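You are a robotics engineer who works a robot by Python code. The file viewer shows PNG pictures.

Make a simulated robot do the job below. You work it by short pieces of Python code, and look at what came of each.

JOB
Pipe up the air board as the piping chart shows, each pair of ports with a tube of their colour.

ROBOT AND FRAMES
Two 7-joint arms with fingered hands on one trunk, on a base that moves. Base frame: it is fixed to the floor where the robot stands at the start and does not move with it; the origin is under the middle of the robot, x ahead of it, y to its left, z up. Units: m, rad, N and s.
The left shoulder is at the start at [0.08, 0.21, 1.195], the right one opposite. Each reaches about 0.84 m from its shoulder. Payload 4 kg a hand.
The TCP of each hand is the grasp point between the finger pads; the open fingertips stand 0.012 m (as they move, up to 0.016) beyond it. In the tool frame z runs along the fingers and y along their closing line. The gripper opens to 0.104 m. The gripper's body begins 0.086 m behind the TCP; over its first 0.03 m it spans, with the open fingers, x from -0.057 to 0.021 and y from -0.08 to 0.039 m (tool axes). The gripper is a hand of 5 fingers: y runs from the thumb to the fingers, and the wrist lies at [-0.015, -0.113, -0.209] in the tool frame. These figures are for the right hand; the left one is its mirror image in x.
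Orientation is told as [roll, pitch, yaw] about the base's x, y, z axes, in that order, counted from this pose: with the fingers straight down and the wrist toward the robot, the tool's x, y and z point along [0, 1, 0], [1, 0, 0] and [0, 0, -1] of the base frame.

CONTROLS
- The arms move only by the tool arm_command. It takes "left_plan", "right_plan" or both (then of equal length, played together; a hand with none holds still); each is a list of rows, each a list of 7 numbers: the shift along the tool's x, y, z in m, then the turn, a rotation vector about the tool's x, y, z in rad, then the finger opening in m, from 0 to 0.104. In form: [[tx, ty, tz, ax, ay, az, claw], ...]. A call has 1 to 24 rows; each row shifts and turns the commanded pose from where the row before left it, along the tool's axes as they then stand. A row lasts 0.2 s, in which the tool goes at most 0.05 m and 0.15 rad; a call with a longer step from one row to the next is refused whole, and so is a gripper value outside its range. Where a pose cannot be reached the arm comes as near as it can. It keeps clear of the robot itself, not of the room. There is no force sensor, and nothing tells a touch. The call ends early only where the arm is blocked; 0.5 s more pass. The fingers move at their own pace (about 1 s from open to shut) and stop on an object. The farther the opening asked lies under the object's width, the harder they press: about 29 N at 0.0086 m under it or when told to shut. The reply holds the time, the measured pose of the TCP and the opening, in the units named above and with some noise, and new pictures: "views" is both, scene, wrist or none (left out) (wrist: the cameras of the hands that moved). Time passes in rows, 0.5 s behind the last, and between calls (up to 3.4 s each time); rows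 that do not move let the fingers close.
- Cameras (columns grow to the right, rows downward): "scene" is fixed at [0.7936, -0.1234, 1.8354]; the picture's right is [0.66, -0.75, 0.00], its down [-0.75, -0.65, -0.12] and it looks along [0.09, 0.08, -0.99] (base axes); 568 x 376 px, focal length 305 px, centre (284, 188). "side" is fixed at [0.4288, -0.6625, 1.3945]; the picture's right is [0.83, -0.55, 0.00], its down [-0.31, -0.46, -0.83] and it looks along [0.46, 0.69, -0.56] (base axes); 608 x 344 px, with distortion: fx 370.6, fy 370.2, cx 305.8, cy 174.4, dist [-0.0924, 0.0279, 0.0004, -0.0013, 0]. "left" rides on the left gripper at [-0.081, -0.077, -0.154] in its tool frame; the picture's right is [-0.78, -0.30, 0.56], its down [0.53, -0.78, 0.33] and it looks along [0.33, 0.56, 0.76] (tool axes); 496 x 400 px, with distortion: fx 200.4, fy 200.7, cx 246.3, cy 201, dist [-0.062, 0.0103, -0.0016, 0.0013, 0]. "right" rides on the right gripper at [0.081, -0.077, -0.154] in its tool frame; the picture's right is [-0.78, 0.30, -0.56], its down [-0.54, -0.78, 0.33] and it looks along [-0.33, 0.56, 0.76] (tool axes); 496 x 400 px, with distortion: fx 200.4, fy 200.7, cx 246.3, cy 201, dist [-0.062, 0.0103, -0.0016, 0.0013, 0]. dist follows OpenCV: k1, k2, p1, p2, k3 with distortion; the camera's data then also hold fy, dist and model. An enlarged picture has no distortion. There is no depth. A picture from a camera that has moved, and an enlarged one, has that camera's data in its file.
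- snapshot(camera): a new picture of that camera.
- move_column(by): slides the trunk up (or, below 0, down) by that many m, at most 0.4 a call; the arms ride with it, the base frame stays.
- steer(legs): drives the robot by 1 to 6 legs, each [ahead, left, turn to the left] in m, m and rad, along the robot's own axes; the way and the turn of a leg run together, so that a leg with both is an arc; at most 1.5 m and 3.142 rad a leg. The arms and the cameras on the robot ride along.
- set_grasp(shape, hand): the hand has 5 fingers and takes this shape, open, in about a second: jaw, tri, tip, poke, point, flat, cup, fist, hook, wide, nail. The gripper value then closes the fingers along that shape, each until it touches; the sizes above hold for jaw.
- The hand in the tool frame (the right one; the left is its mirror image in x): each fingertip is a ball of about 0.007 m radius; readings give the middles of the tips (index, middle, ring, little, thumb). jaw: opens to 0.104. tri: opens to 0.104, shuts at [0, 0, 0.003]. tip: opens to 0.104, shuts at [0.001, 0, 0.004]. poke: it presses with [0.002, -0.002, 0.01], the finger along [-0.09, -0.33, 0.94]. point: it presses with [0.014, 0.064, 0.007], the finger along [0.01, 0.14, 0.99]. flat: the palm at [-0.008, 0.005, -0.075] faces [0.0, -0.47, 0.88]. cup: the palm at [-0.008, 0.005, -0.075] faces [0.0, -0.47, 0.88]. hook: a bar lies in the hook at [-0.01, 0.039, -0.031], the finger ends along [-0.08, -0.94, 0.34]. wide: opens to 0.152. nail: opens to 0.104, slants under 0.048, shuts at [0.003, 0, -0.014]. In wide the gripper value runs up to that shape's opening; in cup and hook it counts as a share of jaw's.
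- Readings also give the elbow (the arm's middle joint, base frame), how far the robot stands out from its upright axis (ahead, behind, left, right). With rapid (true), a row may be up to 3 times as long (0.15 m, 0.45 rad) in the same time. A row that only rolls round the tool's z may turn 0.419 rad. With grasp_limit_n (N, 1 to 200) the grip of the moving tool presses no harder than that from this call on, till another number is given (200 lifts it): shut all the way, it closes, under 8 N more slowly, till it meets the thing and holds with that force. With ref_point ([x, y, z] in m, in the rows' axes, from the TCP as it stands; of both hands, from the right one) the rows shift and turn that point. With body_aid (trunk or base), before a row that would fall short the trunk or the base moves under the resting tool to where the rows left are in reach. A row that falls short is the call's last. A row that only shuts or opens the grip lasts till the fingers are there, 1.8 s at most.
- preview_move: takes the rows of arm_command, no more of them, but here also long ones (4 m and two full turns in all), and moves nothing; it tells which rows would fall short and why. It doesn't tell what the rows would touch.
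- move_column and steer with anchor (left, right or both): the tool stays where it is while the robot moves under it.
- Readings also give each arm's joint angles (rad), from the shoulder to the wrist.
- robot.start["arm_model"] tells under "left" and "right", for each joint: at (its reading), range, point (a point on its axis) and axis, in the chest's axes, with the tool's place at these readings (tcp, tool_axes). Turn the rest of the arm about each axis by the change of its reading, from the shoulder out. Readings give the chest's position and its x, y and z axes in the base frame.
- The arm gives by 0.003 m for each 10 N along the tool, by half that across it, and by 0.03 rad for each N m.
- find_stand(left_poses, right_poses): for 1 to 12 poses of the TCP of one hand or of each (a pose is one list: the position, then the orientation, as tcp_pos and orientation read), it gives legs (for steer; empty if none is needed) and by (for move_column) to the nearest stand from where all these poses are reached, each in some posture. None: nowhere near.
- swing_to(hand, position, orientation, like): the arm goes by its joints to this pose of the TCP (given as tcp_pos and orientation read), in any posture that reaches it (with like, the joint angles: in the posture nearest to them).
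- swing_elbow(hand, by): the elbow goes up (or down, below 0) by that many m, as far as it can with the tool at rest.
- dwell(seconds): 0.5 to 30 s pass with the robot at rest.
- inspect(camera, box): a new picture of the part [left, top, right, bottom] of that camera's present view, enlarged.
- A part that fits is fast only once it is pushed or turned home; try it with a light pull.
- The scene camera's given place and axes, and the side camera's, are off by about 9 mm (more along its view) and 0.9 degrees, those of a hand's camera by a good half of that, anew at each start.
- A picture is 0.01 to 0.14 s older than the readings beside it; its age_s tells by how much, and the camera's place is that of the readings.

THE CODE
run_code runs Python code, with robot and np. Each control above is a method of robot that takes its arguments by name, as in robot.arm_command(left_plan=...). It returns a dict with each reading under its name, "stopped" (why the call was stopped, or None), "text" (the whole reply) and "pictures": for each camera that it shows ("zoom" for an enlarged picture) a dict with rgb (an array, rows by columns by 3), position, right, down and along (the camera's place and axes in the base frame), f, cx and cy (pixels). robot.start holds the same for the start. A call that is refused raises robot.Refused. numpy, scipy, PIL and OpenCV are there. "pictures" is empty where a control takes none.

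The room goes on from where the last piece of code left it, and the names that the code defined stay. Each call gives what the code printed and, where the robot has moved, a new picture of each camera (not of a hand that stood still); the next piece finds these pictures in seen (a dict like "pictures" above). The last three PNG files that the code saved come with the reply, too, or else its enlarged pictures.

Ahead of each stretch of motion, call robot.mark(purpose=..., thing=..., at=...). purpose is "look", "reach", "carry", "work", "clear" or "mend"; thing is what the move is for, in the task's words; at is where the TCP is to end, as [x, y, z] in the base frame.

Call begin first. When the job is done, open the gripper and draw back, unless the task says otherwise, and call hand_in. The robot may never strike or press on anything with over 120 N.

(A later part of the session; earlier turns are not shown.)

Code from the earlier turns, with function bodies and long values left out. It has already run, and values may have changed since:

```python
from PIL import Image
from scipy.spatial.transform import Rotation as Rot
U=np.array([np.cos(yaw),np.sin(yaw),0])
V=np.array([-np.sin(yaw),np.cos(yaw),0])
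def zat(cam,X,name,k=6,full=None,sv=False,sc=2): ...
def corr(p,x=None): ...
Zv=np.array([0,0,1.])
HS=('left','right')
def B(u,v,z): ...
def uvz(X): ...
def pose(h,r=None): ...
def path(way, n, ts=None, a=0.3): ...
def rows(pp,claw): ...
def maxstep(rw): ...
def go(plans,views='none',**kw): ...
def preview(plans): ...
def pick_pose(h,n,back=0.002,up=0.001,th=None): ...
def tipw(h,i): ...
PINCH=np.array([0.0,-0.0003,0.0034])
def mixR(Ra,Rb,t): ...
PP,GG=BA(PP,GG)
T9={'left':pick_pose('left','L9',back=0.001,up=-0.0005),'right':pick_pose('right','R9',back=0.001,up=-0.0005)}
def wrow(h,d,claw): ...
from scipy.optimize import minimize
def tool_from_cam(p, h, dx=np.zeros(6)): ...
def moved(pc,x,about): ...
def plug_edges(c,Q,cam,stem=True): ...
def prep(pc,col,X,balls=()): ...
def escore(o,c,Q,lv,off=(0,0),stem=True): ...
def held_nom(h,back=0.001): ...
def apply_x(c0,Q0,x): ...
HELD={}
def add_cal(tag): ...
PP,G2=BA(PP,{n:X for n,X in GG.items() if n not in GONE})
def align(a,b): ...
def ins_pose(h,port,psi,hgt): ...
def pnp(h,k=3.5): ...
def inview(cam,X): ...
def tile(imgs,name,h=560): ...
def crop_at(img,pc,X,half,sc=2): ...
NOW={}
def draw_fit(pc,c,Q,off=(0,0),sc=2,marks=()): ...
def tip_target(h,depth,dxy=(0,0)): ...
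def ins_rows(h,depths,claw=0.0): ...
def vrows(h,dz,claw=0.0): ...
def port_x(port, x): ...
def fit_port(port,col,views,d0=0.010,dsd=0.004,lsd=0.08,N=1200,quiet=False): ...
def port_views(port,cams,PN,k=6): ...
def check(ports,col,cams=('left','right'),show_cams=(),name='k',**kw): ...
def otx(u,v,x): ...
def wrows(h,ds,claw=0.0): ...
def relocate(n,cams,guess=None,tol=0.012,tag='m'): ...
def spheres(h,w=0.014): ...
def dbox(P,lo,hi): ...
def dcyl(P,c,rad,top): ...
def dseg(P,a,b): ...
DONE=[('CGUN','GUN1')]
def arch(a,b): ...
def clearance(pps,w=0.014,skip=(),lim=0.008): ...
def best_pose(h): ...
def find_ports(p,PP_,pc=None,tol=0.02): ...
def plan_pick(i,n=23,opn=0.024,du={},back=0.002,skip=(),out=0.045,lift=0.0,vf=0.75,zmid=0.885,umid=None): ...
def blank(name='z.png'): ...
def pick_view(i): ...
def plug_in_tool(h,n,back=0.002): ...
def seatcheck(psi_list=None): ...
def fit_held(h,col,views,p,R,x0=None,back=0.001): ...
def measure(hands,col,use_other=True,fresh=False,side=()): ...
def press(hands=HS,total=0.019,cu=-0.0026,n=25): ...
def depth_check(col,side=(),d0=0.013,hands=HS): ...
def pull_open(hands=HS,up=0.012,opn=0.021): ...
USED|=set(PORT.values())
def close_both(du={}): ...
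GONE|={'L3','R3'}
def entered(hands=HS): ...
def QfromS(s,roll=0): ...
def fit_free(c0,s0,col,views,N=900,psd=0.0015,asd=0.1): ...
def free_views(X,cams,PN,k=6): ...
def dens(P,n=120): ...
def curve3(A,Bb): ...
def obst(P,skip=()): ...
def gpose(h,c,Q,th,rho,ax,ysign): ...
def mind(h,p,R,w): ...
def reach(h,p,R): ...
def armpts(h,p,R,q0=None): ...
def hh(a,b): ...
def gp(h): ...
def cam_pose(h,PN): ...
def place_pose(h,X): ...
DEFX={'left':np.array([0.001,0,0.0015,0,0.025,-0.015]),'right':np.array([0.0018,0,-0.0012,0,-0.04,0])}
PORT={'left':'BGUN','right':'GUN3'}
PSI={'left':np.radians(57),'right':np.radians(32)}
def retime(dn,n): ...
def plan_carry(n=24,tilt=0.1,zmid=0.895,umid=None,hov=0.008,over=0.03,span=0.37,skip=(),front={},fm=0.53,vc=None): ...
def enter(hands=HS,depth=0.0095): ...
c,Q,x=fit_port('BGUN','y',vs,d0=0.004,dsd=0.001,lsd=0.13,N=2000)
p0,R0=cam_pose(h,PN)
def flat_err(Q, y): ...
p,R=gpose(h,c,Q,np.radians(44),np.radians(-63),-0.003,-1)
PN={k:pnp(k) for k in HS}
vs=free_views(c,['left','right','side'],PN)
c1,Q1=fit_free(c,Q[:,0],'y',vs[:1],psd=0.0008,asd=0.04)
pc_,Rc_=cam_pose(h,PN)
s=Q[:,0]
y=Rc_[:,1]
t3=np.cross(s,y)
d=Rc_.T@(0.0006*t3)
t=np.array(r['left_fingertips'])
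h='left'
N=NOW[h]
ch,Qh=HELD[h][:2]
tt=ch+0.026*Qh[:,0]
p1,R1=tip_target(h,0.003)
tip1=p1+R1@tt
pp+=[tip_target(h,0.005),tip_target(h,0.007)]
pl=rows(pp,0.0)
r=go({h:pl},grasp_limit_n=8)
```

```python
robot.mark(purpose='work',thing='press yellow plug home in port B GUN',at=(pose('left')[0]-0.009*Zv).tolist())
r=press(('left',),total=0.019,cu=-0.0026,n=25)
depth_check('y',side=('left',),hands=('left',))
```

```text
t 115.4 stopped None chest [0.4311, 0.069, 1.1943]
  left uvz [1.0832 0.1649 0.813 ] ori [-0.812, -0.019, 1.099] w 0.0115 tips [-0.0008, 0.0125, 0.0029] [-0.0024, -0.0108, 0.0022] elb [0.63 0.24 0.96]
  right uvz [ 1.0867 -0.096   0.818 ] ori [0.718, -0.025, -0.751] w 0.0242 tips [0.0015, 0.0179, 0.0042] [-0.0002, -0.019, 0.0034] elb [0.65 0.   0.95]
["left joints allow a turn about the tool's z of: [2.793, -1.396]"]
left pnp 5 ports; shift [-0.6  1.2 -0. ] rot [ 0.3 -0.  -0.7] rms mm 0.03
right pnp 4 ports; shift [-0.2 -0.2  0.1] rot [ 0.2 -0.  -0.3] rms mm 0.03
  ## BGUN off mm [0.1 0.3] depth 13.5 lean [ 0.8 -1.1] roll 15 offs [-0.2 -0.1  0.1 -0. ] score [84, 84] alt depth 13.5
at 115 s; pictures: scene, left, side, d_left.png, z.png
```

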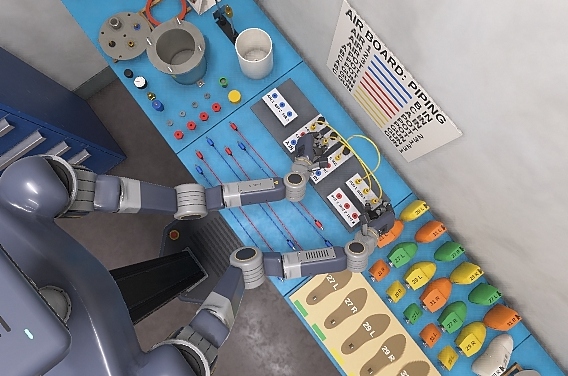

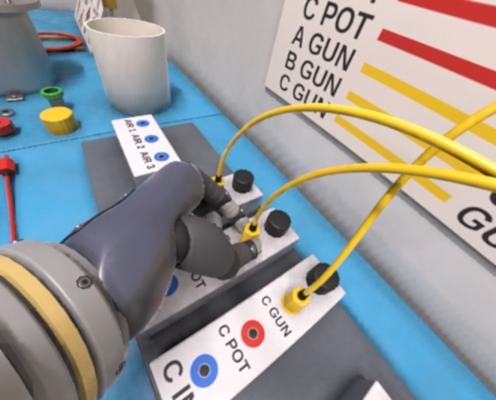

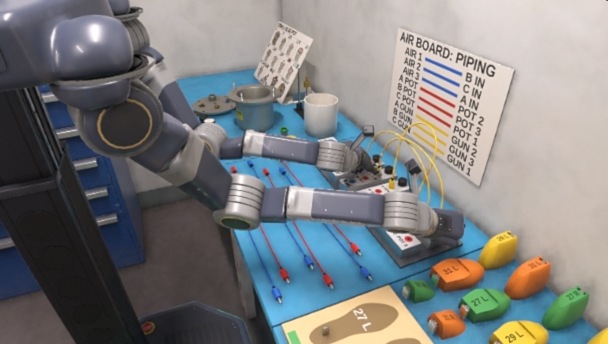

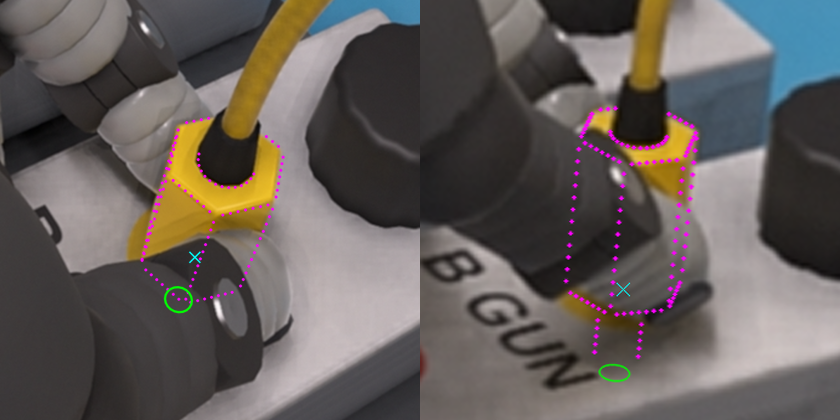

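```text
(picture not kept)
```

```python
robot.mark(purpose='work',thing='light pull on yellow plug in port B GUN, then let go',at=(pose('left')[0]+0.004*Zv).tolist())
r=pull_open(('left',))
depth_check('y',side=('left',),hands=('left',))
```

```text
t 117.5 stopped None chest [0.4339, 0.0686, 1.1941]
  left uvz [1.0839 0.1653 0.8162] ori [-0.799, -0.016, 1.098] w 0.0235 tips [-0.0002, 0.0169, 0.0029] [-0.0001, -0.0182, 0.0025] elb [0.63 0.24 0.96]
  right uvz [ 1.0872 -0.096   0.8177] ori [0.719, -0.025, -0.752] w 0.0242 tips [0.0015, 0.0179, 0.0042] [-0.0002, -0.019, 0.0034] elb [0.65 0.   0.95]
["left joints allow a turn about the tool's z of: [1.571, -1.396]"]
left pnp 5 ports; shift [-1.5  0.6  0.2] rot [ 0.3  0.  -1.5] rms mm 0.04
right pnp 4 ports; shift [-1.  -0.1 -1. ] rot [-0.3 -0.   0.6] rms mm 0.04
  ## BGUN off mm [0.1 0.5] depth 13.9 lean [ 0.6 -0.6] roll 16 offs [-0.  -0.2  0.   0.1] score [97, 97] alt depth 13.7
at 117 s; pictures: scene, left, side, d_left.png, z.png
```

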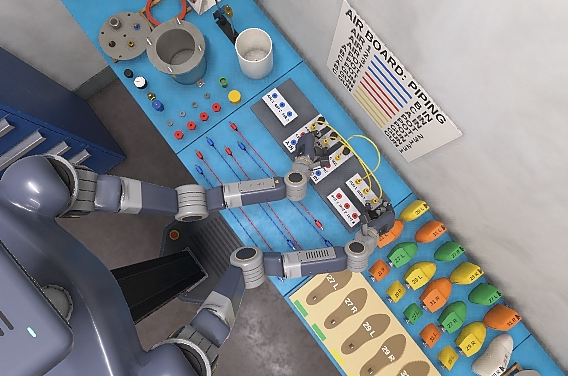

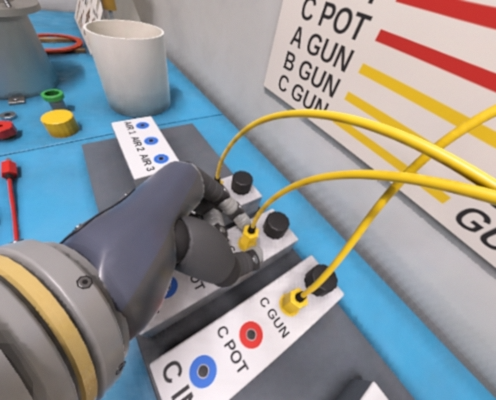

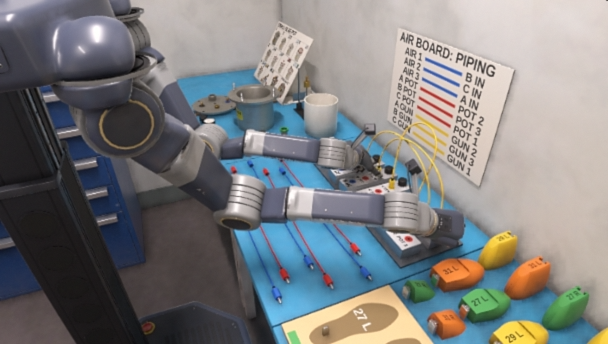

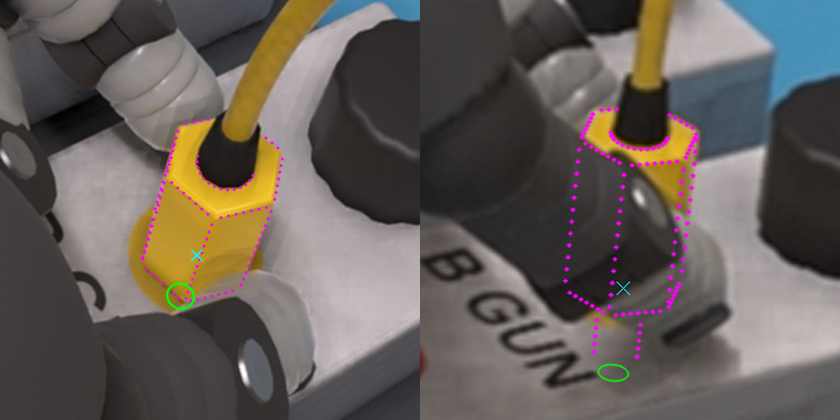

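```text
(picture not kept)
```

```python
USED|={'BGUN','GUN3'};DONE.append(('BGUN','GUN3'));print(DONE,USED,GONE)
RL={}
for n in ['L8','R8','L7','R7','L5','R5','L4','R4','L2','R2','L1','R1']:
    RL[n]=relocate(n,['scene','side'])
blank('a.png');blank('b.png');blank()
```

```text
[('CGUN', 'GUN1'), ('AGUN', 'GUN2'), ('BGUN', 'GUN3')] {'GUN1', 'CGUN', 'GUN3', 'BGUN', 'AGUN', 'GUN2'} {'R3', 'L6', 'L3', 'L9', 'R9', 'R6'}
L8 ['scene'] moved [-0.  -0.1  0. ] turn 0.3 inl 0.86
R8 ['scene', 'side'] moved [-0.1  0.1  0. ] turn -0.4 inl 0.85
L7 ['scene', 'side'] moved [-0.1  0.1  0. ] turn -1.2 inl 0.73
R7 ['scene', 'side'] moved [0.  0.2 0. ] turn 0.5 inl 0.76
L5 ['scene'] moved [-0.1 -0.1  0. ] turn 0.2 inl 0.83
R5 ['side'] moved [0.6 0.1 0. ] turn -0.2 inl 0.85
L4 ['scene', 'side'] moved [-0.1  0.1  0. ] turn -0.8 inl 0.77
R4 ['scene', 'side'] moved [0.2 0.  0. ] turn -1.4 inl 0.69
L2 ['scene', 'side'] moved [ 0.1 -0.1  0. ] turn -0.5 inl 0.72
R2 ['side'] moved [0.3 0.2 0. ] turn 0.5 inl 0.84
L1 ['scene'] moved [0.2 0.2 0. ] turn 0.6 inl 0.71
R1 ['side'] moved [0.1 0.  0. ] turn -0.9 inl 0.81
at 117 s; pictures: a.png, b.png, z.png
```

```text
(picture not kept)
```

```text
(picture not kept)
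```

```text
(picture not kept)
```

```python
def plan_pick(i,n=24,opn=0.024,du={},back=0.002,skip=(),out=0.045,lift=0.0,vf=0.75,zmid=0.885,umid=None,up=-0.002,fm=0.5,tilt=0.0,hov=0.0):
    pps={};plans={}
    for h in HS:
        nme=h[0].upper()+str(i);p,R=pick_pose(h,nme,back=back,up=up);p=p+du.get(h,0)*U+hov*Zv;p0,R0=best_pose(h)
        a=p0-out*R0[:,2]+lift*Zv;ua,up_=uvz(a),uvz(p)
        um=umid[h] if isinstance(umid,dict) else umid
        mid=B(um or 0.5*(ua[0]+up_[0])-0.01,(1-vf)*ua[1]+vf*up_[1],zmid)
        pps[h]=path([(p0,R0),(a,R0),(mid,Rot.from_rotvec(V*tilt).as_matrix()@mixR(R0,R,fm)),(p+0.04*Zv,R),(p,R)],120,ts=[0,0.13,0.49,0.85,1],a=0.16)
        T9[h]=(p,R)
    pps=retime(pps,n)
    for h in HS: plans[h]=rows(pps[h],np.r_[[0.022]*5,[0.028]*(n-10),[opn]*5]);print(h,maxstep(plans[h]))
    clearance(pps,opn,skip=tuple(skip)+('L%d'%i,'R%d'%i))
    return plans
for h in HS: c_,Q_=apply_x(*held_nom(h),DEFX[h]);HELD[h]=(c_,Q_,DEFX[h])
PORT.update(left='CPOT',right='POT1')
for pl_,pr_ in[(30,15),(40,15),(50,15),(40,30),(50,30),(60,30),(45,45)]:
    PSI.update(left=np.radians(pl_),right=np.radians(pr_));print(pl_,pr_,[reach(h,*ins_pose(h,PORT[h],PSI[h],-0.014)) for h in HS]);seatcheck()
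plans=plan_pick(8,skip=('BGUN','GUN3'));preview(plans);blank()
```

```text
30 15 [(0.0002, 1.1), (0.0, 0.91)]
 clear left {'blkB': (0.0096, 'lpip', 2), 'blkC': (0.0028, 'tt', 2)}
 clear right {'blkPOT': (0.0038, 'tt', 2)}
 hand-hand 0.085 0
40 15 [(0.0001, 1.07), (0.0, 0.91)]
 clear left {'blkB': (0.0096, 'lpip', 2), 'blkC': (0.0028, 'tt', 2)}
 clear right {'blkPOT': (0.0038, 'tt', 2)}
 hand-hand 0.072 1
50 15 [(0.0001, 1.0), (0.0, 0.91)]
 clear left {'blkB': (0.0096, 'lpip', 2), 'blkC': (0.0028, 'tt', 2)}
 clear right {'blkPOT': (0.0038, 'tt', 2)}
 hand-hand 0.058 0
40 30 [(0.0001, 1.07), (0.0001, 1.09)]
 clear left {'blkB': (0.0096, 'lpip', 2), 'blkC': (0.0028, 'tt', 2)}
 clear right {'blkPOT': (0.0038, 'tt', 2)}
 hand-hand 0.049 0
50 30 [(0.0001, 1.0), (0.0001, 1.09)]
 clear left {'blkB': (0.0096, 'lpip', 2), 'blkC': (0.0028, 'tt', 2)}
 clear right {'blkPOT': (0.0038, 'tt', 2)}
 hand-hand 0.037 0
60 30 [(0.0, 0.88), (0.0001, 1.09)]
 clear left {'blkB': (0.0097, 'lpip', 2), 'blkC': (0.0028, 'tt', 2)}
 clear right {'blkPOT': (0.0038, 'tt', 2)}
 hand-hand 0.028 0
45 45 [(0.0001, 1.04), (0.0002, 0.81)]
 clear left {'blkB': (0.0096, 'lpip', 2), 'blkC': (0.0028, 'tt', 2)}
 clear right {'blkPOT': (0.0038, 'tt', 2)}
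 hand-hand 0.019 0
left pnp 5 ports; shift [-1.5  0.6  0.2] rot [ 0.3  0.  -1.6] rms mm 0.04
right pnp 4 ports; shift [-1.  -0.1 -1. ] rot [-0.3 -0.   0.6] rms mm 0.04
left (np.float64(0.03235349741127679), np.float64(0.1429999999999965))
right (np.float64(0.017949405282206555), np.float64(0.12098494192583592))
 clear left {'blkB': (0.0049, 'tt', 0), 'table': (0.0046, 'idip', 24)}
 clear right {'blkGUN': (0.0063, 'tt', 0), 'table': (0.0046, 'idip', 24)}
 hand-hand 0.04 18
every row is in reach
left fingertips at the last pose, as now bent (base frame): [[0.956, 0.233, 0.765], [0.929, 0.201, 0.806], [0.928, 0.205, 0.824], [0.928, 0.208, 0.837], [0.922, 0.237, 0.765]]
right fingertips at the last pose, as now bent (base frame): [[0.892, -0.214, 0.764], [0.874, -0.178, 0.805], [0.871, -0.182, 0.822], [0.87, -0.184, 0.836], [0.855, -0.209, 0.766]]
at 117 s; pictures: scene, side, z.png
```

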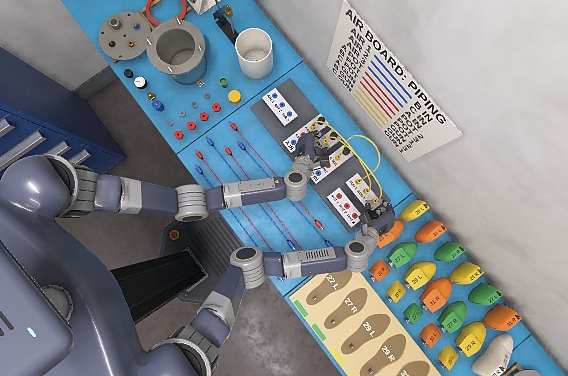

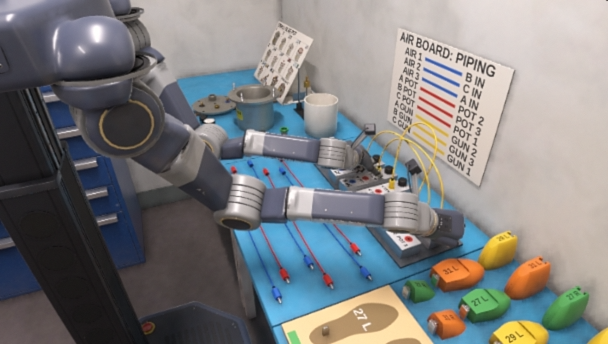

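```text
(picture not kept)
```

```python
robot.mark(purpose='reach',thing='plugs of a red tube (for C POT - POT 1)',at=T9['left'][0].tolist())
r=go(plans,grasp_limit_n=8)
pick_view(8)
for h in HS: plug_in_tool(h,h[0].upper()+'8');print(h,'cmd',uvz(T9[h][0]),'tips tool',r[h+'_fingertips'][0],r[h+'_fingertips'][4])
blank()
```

```text
t 122.8 stopped None chest [0.43, 0.0695, 1.1945]
  left uvz [0.8775 0.4108 0.7691] ori [0.871, -0.01, -0.147] w 0.0227 tips [0.0005, 0.0189, 0.0039] [0.0009, -0.0201, 0.0033] elb [0.49 0.36 0.9 ]
  right uvz [ 0.8972 -0.0349  0.7706] ori [-0.876, 0.0, -0.134] w 0.0254 tips [0.0002, 0.0183, 0.0047] [-0.0016, -0.0198, 0.0026] elb [ 0.51 -0.03  0.9 ]
["left joints allow a turn about the tool's z of: [2.967, -1.92]", "right joints allow a turn about the tool's z of: [1.571, -2.618]"]
left tips-plug [[20.6, 0.8, -0.4], [-18.3, -1.2, -0.1]]
right tips-plug [[17.1, 4.1, -0.1], [-20.9, 2.4, 2.6]]
left L8 plug - pinch mm (u,v,z) [-0.4  1.  -0. ] cam-based tcp [0.8767 0.4105 0.7693] img shift [ 0.1 -0.5]
left cmd [0.8761 0.4096 0.7678] tips tool [0.0005, 0.0189, 0.0039] [0.0009, -0.0201, 0.0033]
right R8 plug - pinch mm (u,v,z) [ 1.7 -3.8  0.1] cam-based tcp [ 0.8974 -0.0349  0.769 ] img shift [ 0.2 -0.8]
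right cmd [ 0.8986 -0.0368  0.7678] tips tool [0.0002, 0.0183, 0.0047] [-0.0016, -0.0198, 0.0026]
at 123 s; pictures: scene, right, left, side, a.png, z.png
```

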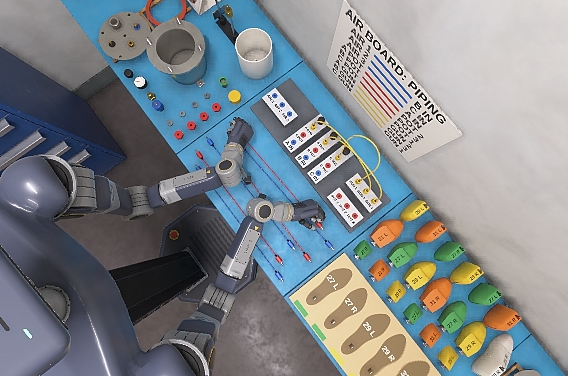

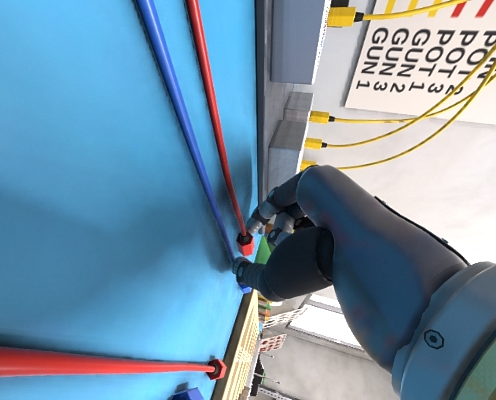

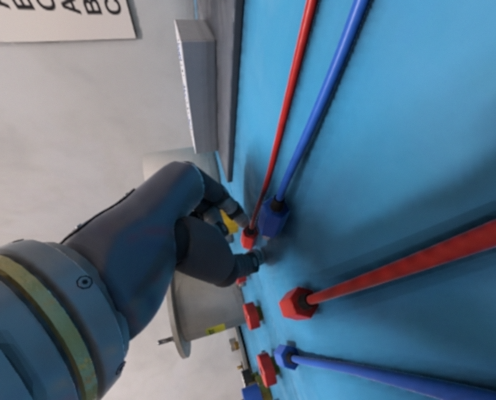

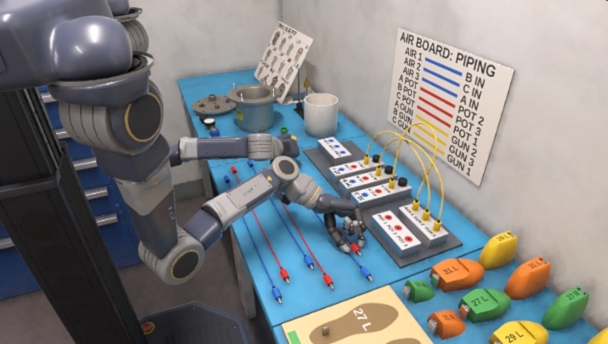

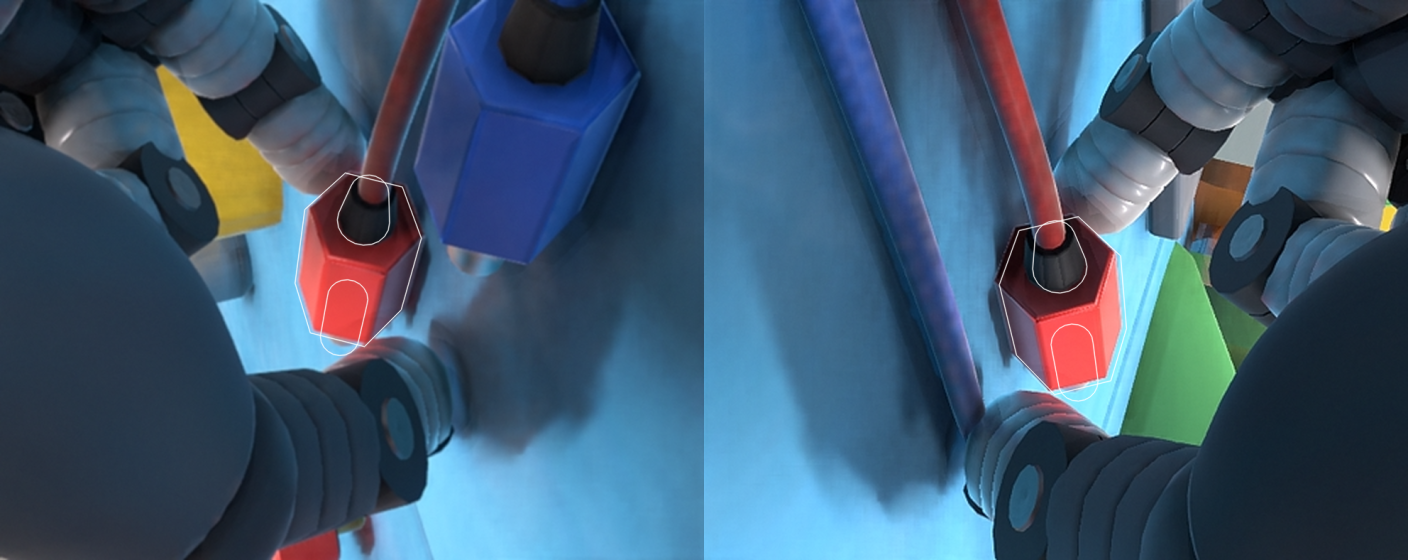

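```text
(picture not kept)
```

```python
ims=[]
for cam in('side','scene'):
    p=zat(cam,GG['R8']-0.01*U,'tmp',k=8);ims.append(np.asarray(p['rgb']).astype(np.uint8))
tile(ims,'a.png',520)
p=zat('right',GG['R8']-0.012*U,'tmp',k=6);Image.fromarray(np.asarray(p['rgb']).astype(np.uint8)).resize((992,800),Image.BICUBIC).save('b.png');blank()
```

```text
at 123 s; pictures: a.png, b.png, z.png
```

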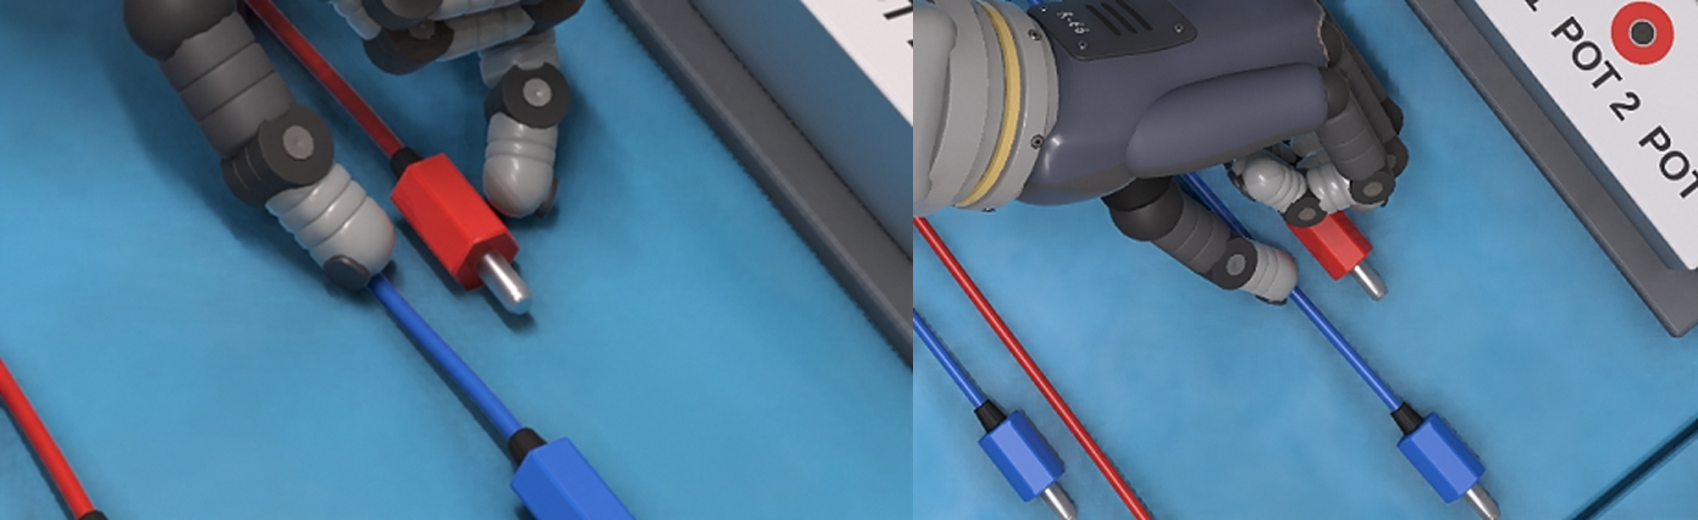

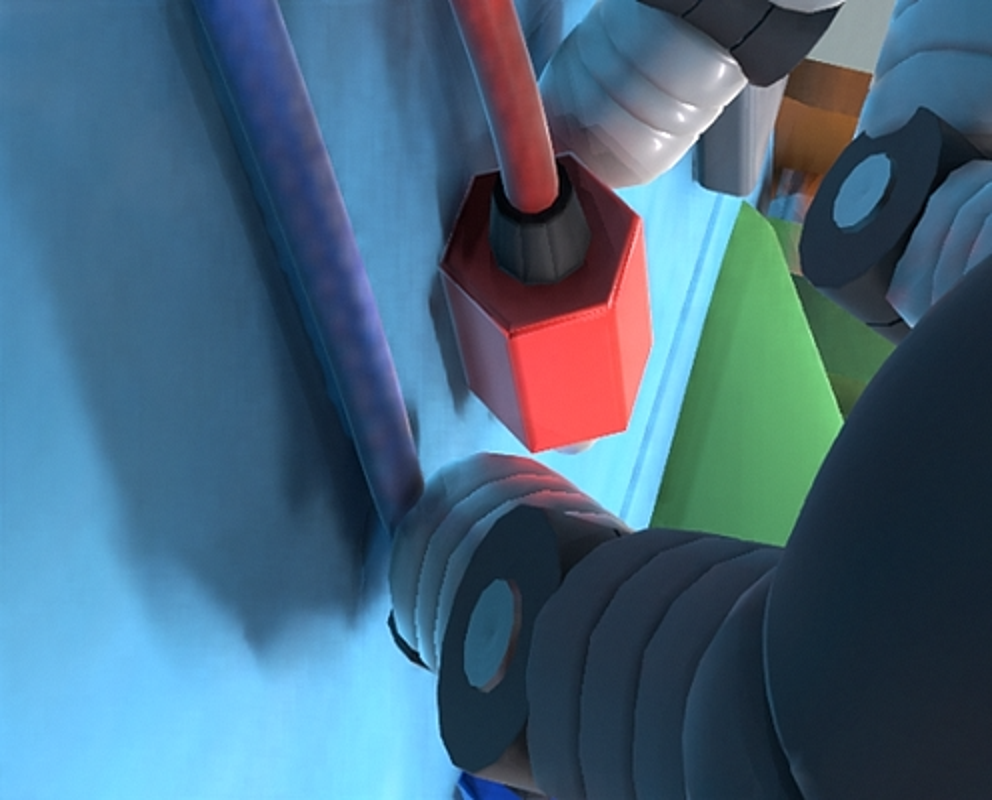

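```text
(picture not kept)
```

```python
robot.mark(purpose='reach',thing='plugs of a red tube (for C POT - POT 1)',at=T9['left'][0].tolist())
r=close_both({'right':0.001})
def inhand(col,hands=HS,x0=None):
    ims=[]
    for h in hands:
        full=robot.snapshot(camera=h)['pictures'][h];full['cam']=h;p,R=tool_from_cam(full,h);X=p+R@held_nom(h)[0]
        v=corr(zat(h,X,'own_'+h,full=full));c_,Q_,xx=fit_held(h,col,[v],p,R);HELD[h]=(c_,Q_,xx[:6])
        ims.append(crop_at(draw_fit(v,p+R@c_,R@Q_,sc=3),v,p+R@c_,0.03,3))
    tile(ims,'a.png',520);blank('b.png');blank()
inhand('r')
```

```text
t 124.7 stopped None chest [0.4304, 0.0693, 1.1943]
  left uvz [0.8783 0.4087 0.7706] ori [0.872, -0.014, -0.148] w 0.0076 tips [-0.0002, 0.0135, 0.005] [-0.0005, -0.0119, 0.0038] elb [0.49 0.36 0.9 ]
  right uvz [ 0.9006 -0.0353  0.7714] ori [-0.876, -0.002, -0.134] w 0.0046 tips [-0.0002, 0.0135, 0.0057] [-0.0021, -0.0119, 0.0022] elb [ 0.51 -0.03  0.9 ]
["left joints allow a turn about the tool's z of: [2.967, -1.92]", "right joints allow a turn about the tool's z of: [1.571, -2.618]"]
left tip gap 0.0254
right tip gap 0.0257
left shift mm [0.6 0.7 0.6] roll,pitch,yaw deg [-0.7  0.3 -1.5] offs [] score [33.6, 33.5, 33.4]
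right shift mm [ 2.5  0.1 -0.4] roll,pitch,yaw deg [-2.3  0.7  0.8] offs [] score [40.6, 40.6, 40.6]
at 125 s; pictures: scene, right, left, side, a.png, b.png, z.png
```

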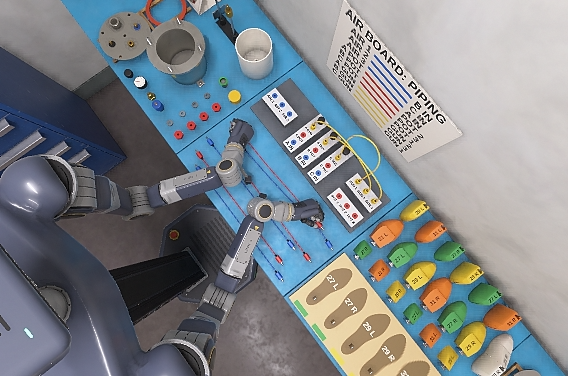

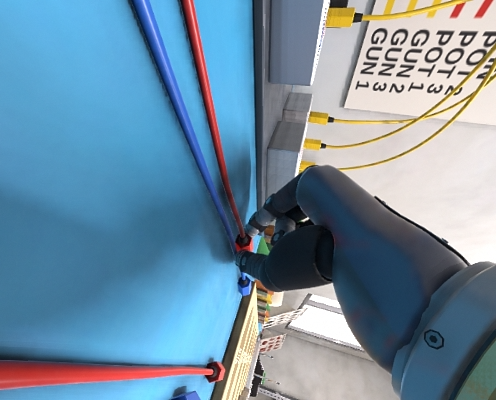

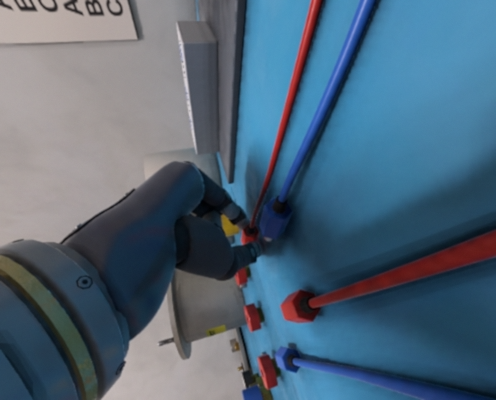

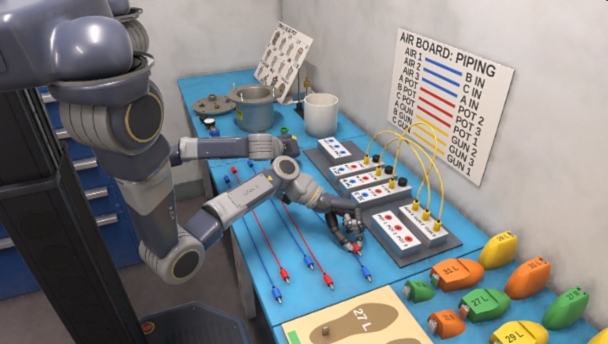

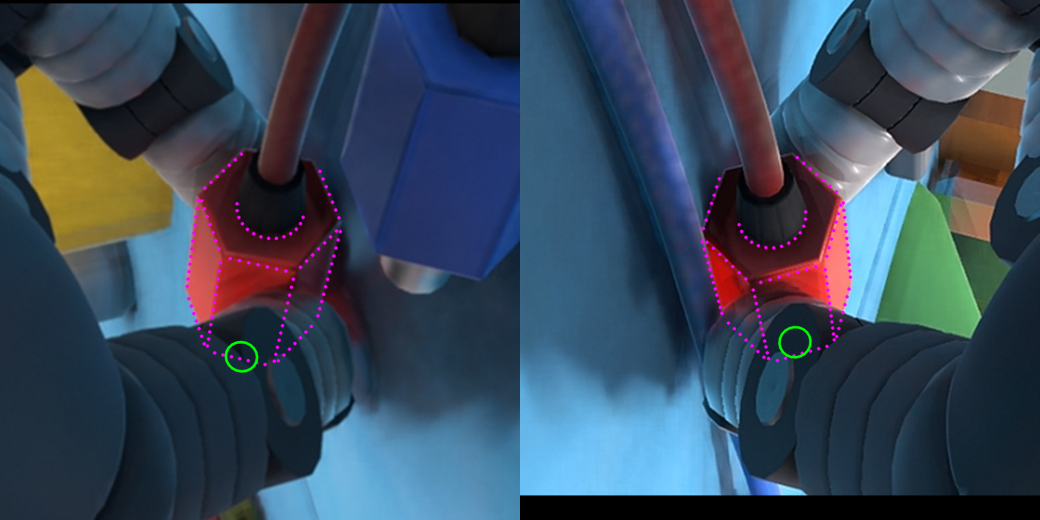

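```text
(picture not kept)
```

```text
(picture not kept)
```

```python
GONE|={'L8','R8'}
PORT.update(left='CPOT',right='POT1');PSI.update(left=np.radians(40),right=np.radians(20))
DEF0={h:DEFX[h].copy() for h in HS}
DEFX['left'][0]=0.0006;DEFX['right'][0]=0.0025
seatcheck()
plans=plan_carry(tilt=0.05,zmid=0.89,umid=0.955,over=0.03);preview(plans);blank()
```

```text
clear left {'blkB': (0.0106, 'lpip', 2), 'blkC': (0.0022, 'tt', 2)}
 clear right {'blkPOT': (0.0045, 'it', 2)}
 hand-hand 0.05 0
[array([0.032, 0.135]), array([0.016, 0.13 ])]
 clear left {'table': (0.0046, 'idip', 0)}
 clear right {'table': (0.0046, 'idip', 0)}
 hand-hand 0.026 8
every row is in reach
left fingertips at the last pose, as now bent (base frame): [[1.055, -0.099, 0.835], [1.018, -0.066, 0.876], [1.007, -0.052, 0.87], [1.0, -0.042, 0.867], [1.033, -0.11, 0.836]]
right fingertips at the last pose, as now bent (base frame): [[0.999, -0.209, 0.837], [0.961, -0.241, 0.875], [0.949, -0.253, 0.871], [0.943, -0.264, 0.867], [0.976, -0.198, 0.837]]
at 125 s; pictures: scene, side, z.png
```

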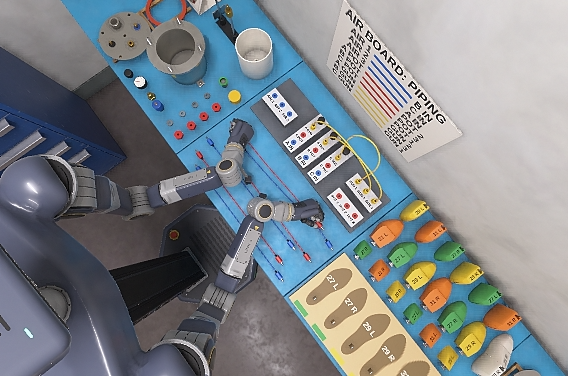

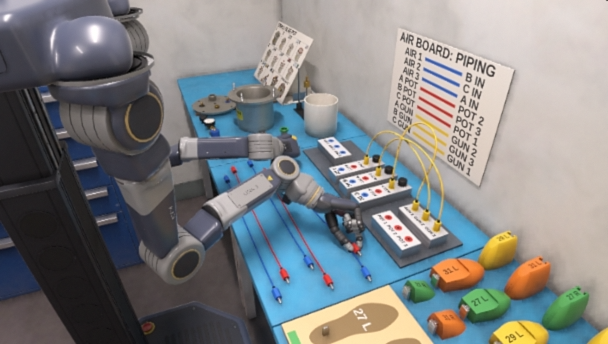

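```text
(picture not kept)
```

```python
def elastica(A,Bp,L=0.416,n=40,ta=Zv,tb=Zv):
    # planar elastica between two upright plugs (uvz coordinates)
    d=Bp-A;D=np.hypot(*d[:2]);e=np.r_[d[:2]/D,0];t=(np.arange(n)+0.5)/n
    def th(x): return np.pi/2-np.pi*t+sum(x[k]*np.sin((k+1)*np.pi*t) for k in range(6))
    con=dict(type='eq',fun=lambda x:[L/n*np.cos(th(x)).sum()-D,L/n*np.sin(th(x)).sum()-d[2]])
    s=minimize(lambda x:np.sum(np.diff(np.r_[np.pi/2,th(x),-np.pi/2])**2),np.zeros(6),constraints=con,method='SLSQP');a=th(s.x)
    return np.vstack([A,A+np.cumsum(np.cos(a))[:,None]*L/n*e+np.cumsum(np.sin(a))[:,None]*L/n*np.array([0,0,1.])])
def loopcheck():
    A,Bp=[uvz(PP[PORT[h]])+[0,0,0.04] for h in HS];C=elastica(A,Bp);e=Bp-A;nrm=np.array([e[1],-e[0],0]);nrm/=np.linalg.norm(nrm);nrm*=-np.sign(nrm[0])
    out=[]
    for h in HS:
        p,R=ins_pose(h,PORT[h],PSI[h],-0.005);nm,S,rad=spheres(h,0.014);P=np.array([uvz(x) for x in p+S@R.T]);d=np.linalg.norm(P[:,None]-C[None],axis=2).min(1)-rad-0.002
        j=nm.index('cam');k=[i for i,n_ in enumerate(nm) if n_ not in('it','tt','idip','tip')];k=k[int(d[k].argmin())]
        out.append((h,'cam dist',round(d[j],3),'side',round((P[j]-A)@nrm,3),'min',nm[k],round(d[k],3)))
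    print(out,'top',C[:,2].max().round(3))
for pl_,pr_ in[(0,0),(10,0),(20,0),(20,15),(30,15),(40,20),(50,20)]:
    PSI.update(left=np.radians(pl_),right=np.radians(pr_));print(pl_,pr_,[reach(h,*ins_pose(h,PORT[h],PSI[h],-0.014)) for h in HS]);loopcheck();seatcheck()
```

```text
0 0 [(0.0002, 0.94), (0.0001, 0.67)]
[('left', 'cam dist', np.float64(0.076), 'side', np.float64(0.097), 'min', 'im', np.float64(0.02)), ('right', 'cam dist', np.float64(0.076), 'side', np.float64(0.062), 'min', 'im', np.float64(0.02))] top 1.014
 clear left {'CGUN': (0.0046, 'idip', 2), 'archBGUN': (0.0037, 'mmcp', 0), 'tube1': (0.0108, 'idip', 1), 'blkB': (0.0092, 'lpip', 2), 'blkC': (0.0024, 'tt', 2), 'BGUN': (0.0078, 'rpp', 2)}
 clear right {'blkPOT': (0.0045, 'tt', 2)}
 hand-hand 0.091 0
10 0 [(0.0001, 1.04), (0.0001, 0.67)]
[('left', 'cam dist', np.float64(0.074), 'side', np.float64(0.098), 'min', 'im', np.float64(0.02)), ('right', 'cam dist', np.float64(0.076), 'side', np.float64(0.062), 'min', 'im', np.float64(0.02))] top 1.014
 clear left {'CGUN': (0.0084, 'idip', 2), 'blkB': (0.0092, 'lpip', 2), 'blkC': (0.0024, 'tt', 2)}
 clear right {'blkPOT': (0.0045, 'tt', 2)}
 hand-hand 0.088 0
20 0 [(0.0001, 1.09), (0.0001, 0.67)]
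[('left', 'cam dist', np.float64(0.072), 'side', np.float64(0.097), 'min', 'im', np.float64(0.02)), ('right', 'cam dist', np.float64(0.076), 'side', np.float64(0.062), 'min', 'im', np.float64(0.02))] top 1.014
 clear left {'CGUN': (0.0106, 'it', 1), 'blkB': (0.0092, 'lpip', 2), 'blkC': (0.0024, 'tt', 2)}
 clear right {'blkPOT': (0.0045, 'tt', 2)}
 hand-hand 0.085 0
20 15 [(0.0001, 1.09), (0.0001, 0.91)]
[('left', 'cam dist', np.float64(0.072), 'side', np.float64(0.097), 'min', 'im', np.float64(0.02)), ('right', 'cam dist', np.float64(0.077), 'side', np.float64(0.079), 'min', 'im', np.float64(0.02))] top 1.014
 clear left {'CGUN': (0.0106, 'it', 1), 'blkB': (0.0092, 'lpip', 2), 'blkC': (0.0024, 'tt', 2)}
 clear right {'blkPOT': (0.0045, 'tt', 2)}
 hand-hand 0.087 0
30 15 [(0.0001, 1.1), (0.0001, 0.91)]
[('left', 'cam dist', np.float64(0.068), 'side', np.float64(0.093), 'min', 'im', np.float64(0.02)), ('right', 'cam dist', np.float64(0.077), 'side', np.float64(0.079), 'min', 'im', np.float64(0.02))] top 1.014
 clear left {'blkB': (0.0092, 'lpip', 2), 'blkC': (0.0024, 'tt', 2)}
 clear right {'blkPOT': (0.0045, 'tt', 2)}
 hand-hand 0.085 0
40 20 [(0.0001, 1.07), (0.0001, 0.99)]
[('left', 'cam dist', np.float64(0.061), 'side', np.float64(0.085), 'min', 'im', np.float64(0.02)), ('right', 'cam dist', np.float64(0.077), 'side', np.float64(0.084), 'min', 'im', np.float64(0.02))] top 1.014
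 clear left {'blkB': (0.0092, 'lpip', 2), 'blkC': (0.0024, 'tt', 2)}
 clear right {'blkPOT': (0.0045, 'tt', 2)}
 hand-hand 0.065 0
50 20 [(0.0002, 1.0), (0.0001, 0.99)]
[('left', 'cam dist', np.float64(0.051), 'side', np.float64(0.076), 'min', 'im', np.float64(0.02)), ('right', 'cam dist', np.float64(0.077), 'side', np.float64(0.084), 'min', 'im', np.float64(0.02))] top 1.014
 clear left {'blkB': (0.0092, 'lpip', 2), 'blkC': (0.0024, 'tt', 2)}
 clear right {'blkPOT': (0.0045, 'tt', 2)}
 hand-hand 0.051 0
at 125 s; pictures: none, as the robot has not moved
```

```python
PSI.update(left=np.radians(30),right=np.radians(20))
plans=plan_carry(tilt=0.05,zmid=0.89,umid=0.955,over=0.03,fm=0.57)
robot.mark(purpose='carry',thing='red tube to ports C POT and POT 1',at=ins_pose('left','CPOT',PSI['left'],0.008)[0].tolist())
r=go(plans)
measure(HS,'r',fresh=True,side=HS)
```

```text
[array([0.032, 0.121]), array([0.016, 0.123])]
 clear left {'table': (0.0046, 'idip', 0)}
 clear right {'table': (0.0046, 'idip', 0)}
 hand-hand 0.034 7
t 130.0 stopped None chest [0.4337, 0.068, 1.1951]
  left uvz [1.0437 0.1004 0.8384] ori [-0.725, -0.011, 0.329] w 0.0068 tips [-0.0015, 0.0123, 0.0047] [0.0001, -0.0132, 0.0028] elb [0.59 0.27 0.93]
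  right uvz [ 1.0083 -0.0109  0.8405] ori [0.738, -0.002, -0.544] w 0.0 tips [0.0031, 0.0035, 0.0034] [-0.0011, -0.0051, 0.003] elb [0.58 0.01 0.92]
["left joints allow a turn about the tool's z of: [0.698, -1.92]", "right joints allow a turn about the tool's z of: [2.618, -2.094]"]
left pnp 5 ports; shift [ 0.4  0.7 -0.5] rot [-0.8  0.1 -1. ] rms mm 0.06
right pnp 4 ports; shift [-0.6 -1.4 -0.1] rot [-0.2  0.   0.8] rms mm 0.06
left shift mm [ 0.3 -0.1  1.5] roll,pitch,yaw deg [-11.3   2.7  -0.6] offs [-0.5  0.3 -0.1 -0.3] score [159.2, 159.0, 158.9]
  == left CPOT tip-port mm (u,v,z) [0.3 0.9 8.1] lean deg [-0.7  1.1]
right shift mm [-0.3  0.7  0.8] roll,pitch,yaw deg [14.2  2.5 -1. ] offs [ 0.3 -0.2  0.  -0. ] score [6.4, 6.4, 6.3]
  == right POT1 tip-port mm (u,v,z) [-0.7  1.1 10.8] lean deg [0.8 4.9]
at 130 s; pictures: scene, right, left, side, m_left.png, m_right.png, z.png
```

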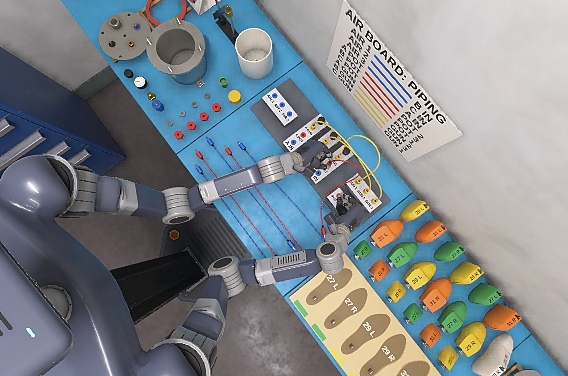

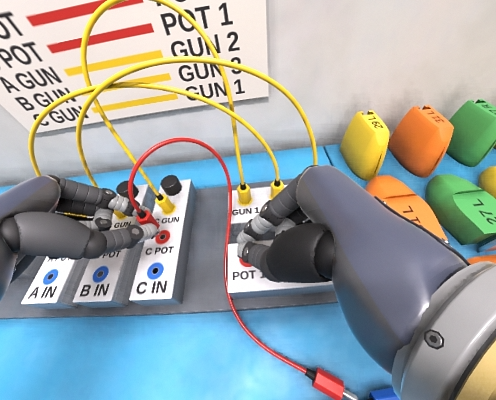

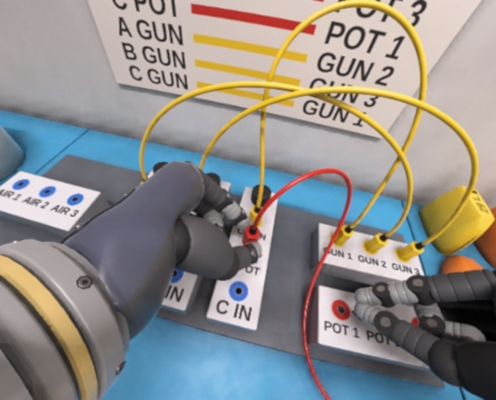

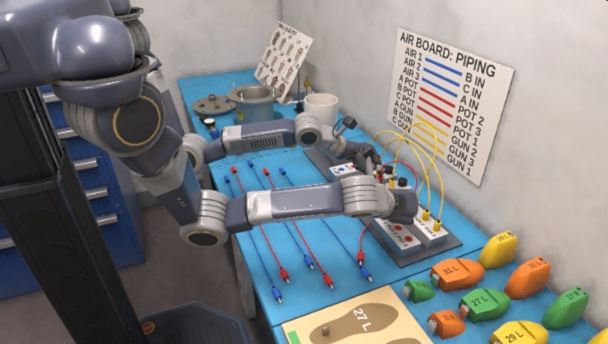

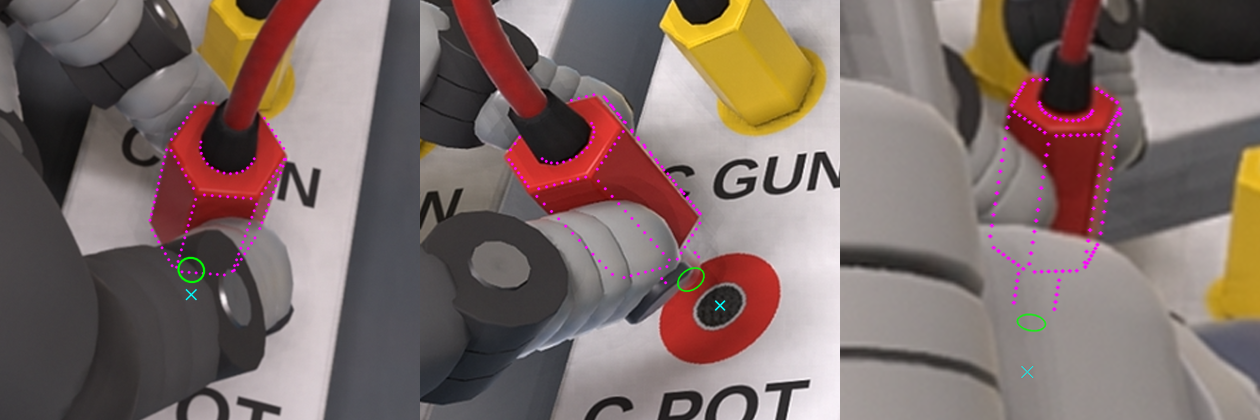

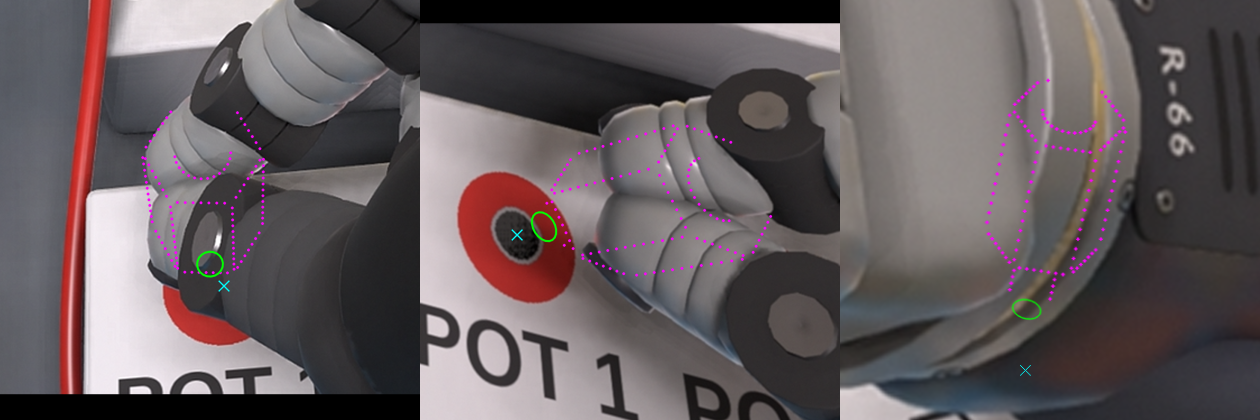

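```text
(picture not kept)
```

```python
robot.mark(purpose='work',thing='red plug into port C POT',at=tip_target('left',0.007)[0].tolist())
r=enter(('left',),0.007)
measure(('left',),'r',side=('left',));entered(('left',))
```

```text
t 131.8 stopped None chest [0.4332, 0.0681, 1.1951]
  left uvz [1.0422 0.1008 0.8245] ori [-0.748, -0.021, 0.332] w 0.0067 tips [-0.0015, 0.0123, 0.0047] [-0.0017, -0.0122, 0.0027] elb [0.58 0.27 0.93]
  right uvz [ 1.0081 -0.011   0.8407] ori [0.738, -0.002, -0.544] w 0.0 tips [0.0031, 0.0035, 0.0034] [-0.0011, -0.0051, 0.003] elb [0.58 0.01 0.92]
["left joints allow a turn about the tool's z of: [0.524, -1.92]"]
left pnp 5 ports; shift [-0.7 -0.2 -0.2] rot [-0.6  0.2 -1.6] rms mm 0.06
right pnp 3 ports; shift [-0.6 -1.3 -0.3] rot [-0.   0.1  0.7] rms mm 0.04
left shift mm [-0.4  0.5  1.6] roll,pitch,yaw deg [-12.9   2.2  -1.1] offs [-0.4  0.3 -0.1 -0.3] score [148.0, 148.0, 147.9]
  == left CPOT tip-port mm (u,v,z) [ 0.8  0.2 -5. ] lean deg [ 0.4 -0.6]
entered True
at 132 s; pictures: scene, left, side, m_left.png, z.png
```

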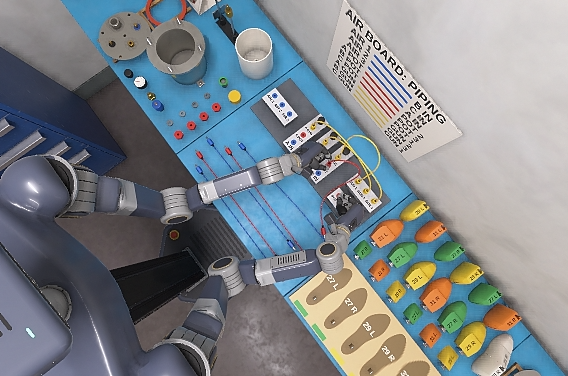

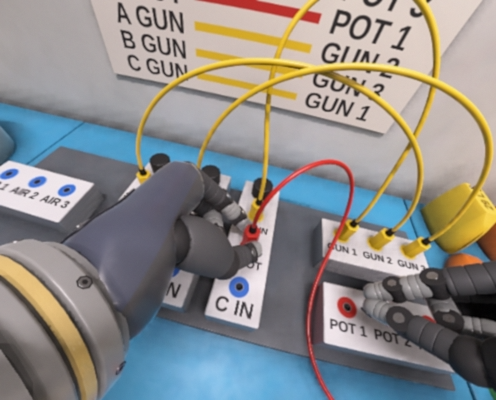

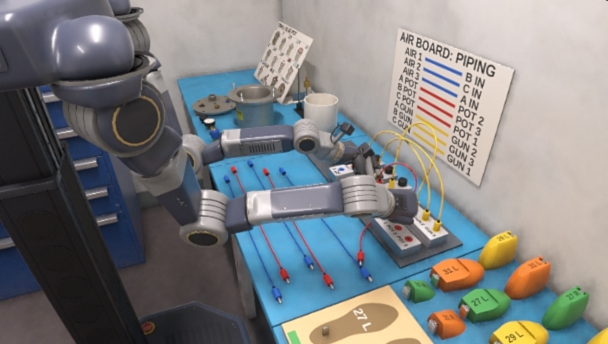

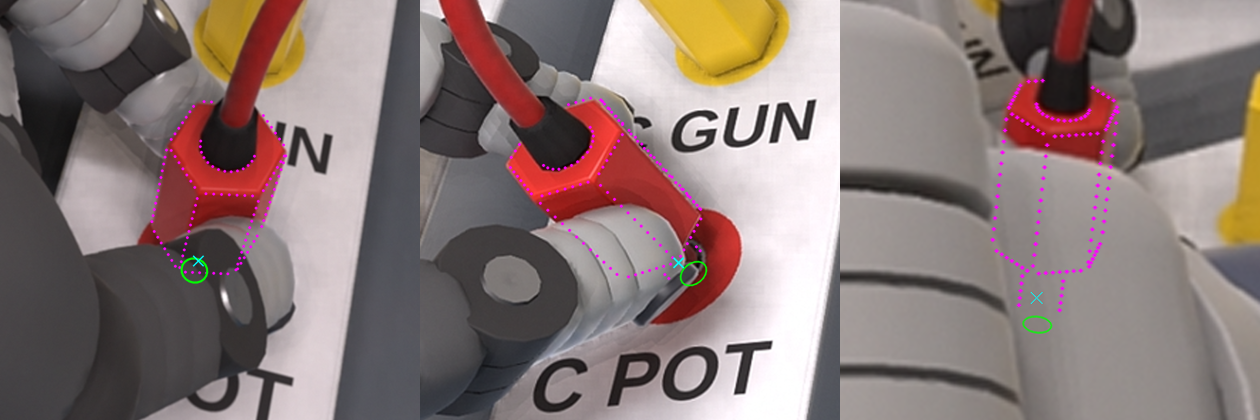

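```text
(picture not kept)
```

```python
robot.mark(purpose='work',thing='press red plug home in port C POT',at=(pose('left')[0]-0.009*Zv).tolist())
r=press(('left',),total=0.019,cu=-0.002,n=25)
depth_check('r',hands=('left',))
```

```text
t 133.3 stopped None chest [0.432, 0.0687, 1.1956]
  left uvz [1.0429 0.0991 0.8133] ori [-0.762, -0.029, 0.333] w 0.0053 tips [-0.0014, 0.0109, 0.0052] [-0.002, -0.0109, 0.0037] elb [0.58 0.27 0.92]
  right uvz [ 1.0081 -0.0106  0.8409] ori [0.738, -0.002, -0.544] w 0.0 tips [0.0031, 0.0035, 0.0034] [-0.0011, -0.0051, 0.003] elb [0.58 0.01 0.92]
["left joints allow a turn about the tool's z of: [0.524, -1.92]"]
left pnp 4 ports; shift [-1.4  0.4  0.1] rot [ 0.6 -0.2 -1.3] rms mm 0.04
right pnp 1 ports; shift [-0.3 -1.1 -0.7] rot [-0.3  0.1  0.1] rms mm 0.04
  ## CPOT off mm [0.1 0.1] depth 14.4 lean [-1.1 -1. ] roll 8 offs [-0.1 -0.1  0.   0.1] score [100, 100] alt depth 14.8
at 133 s; pictures: scene, left, side, d_left.png, z.png
```

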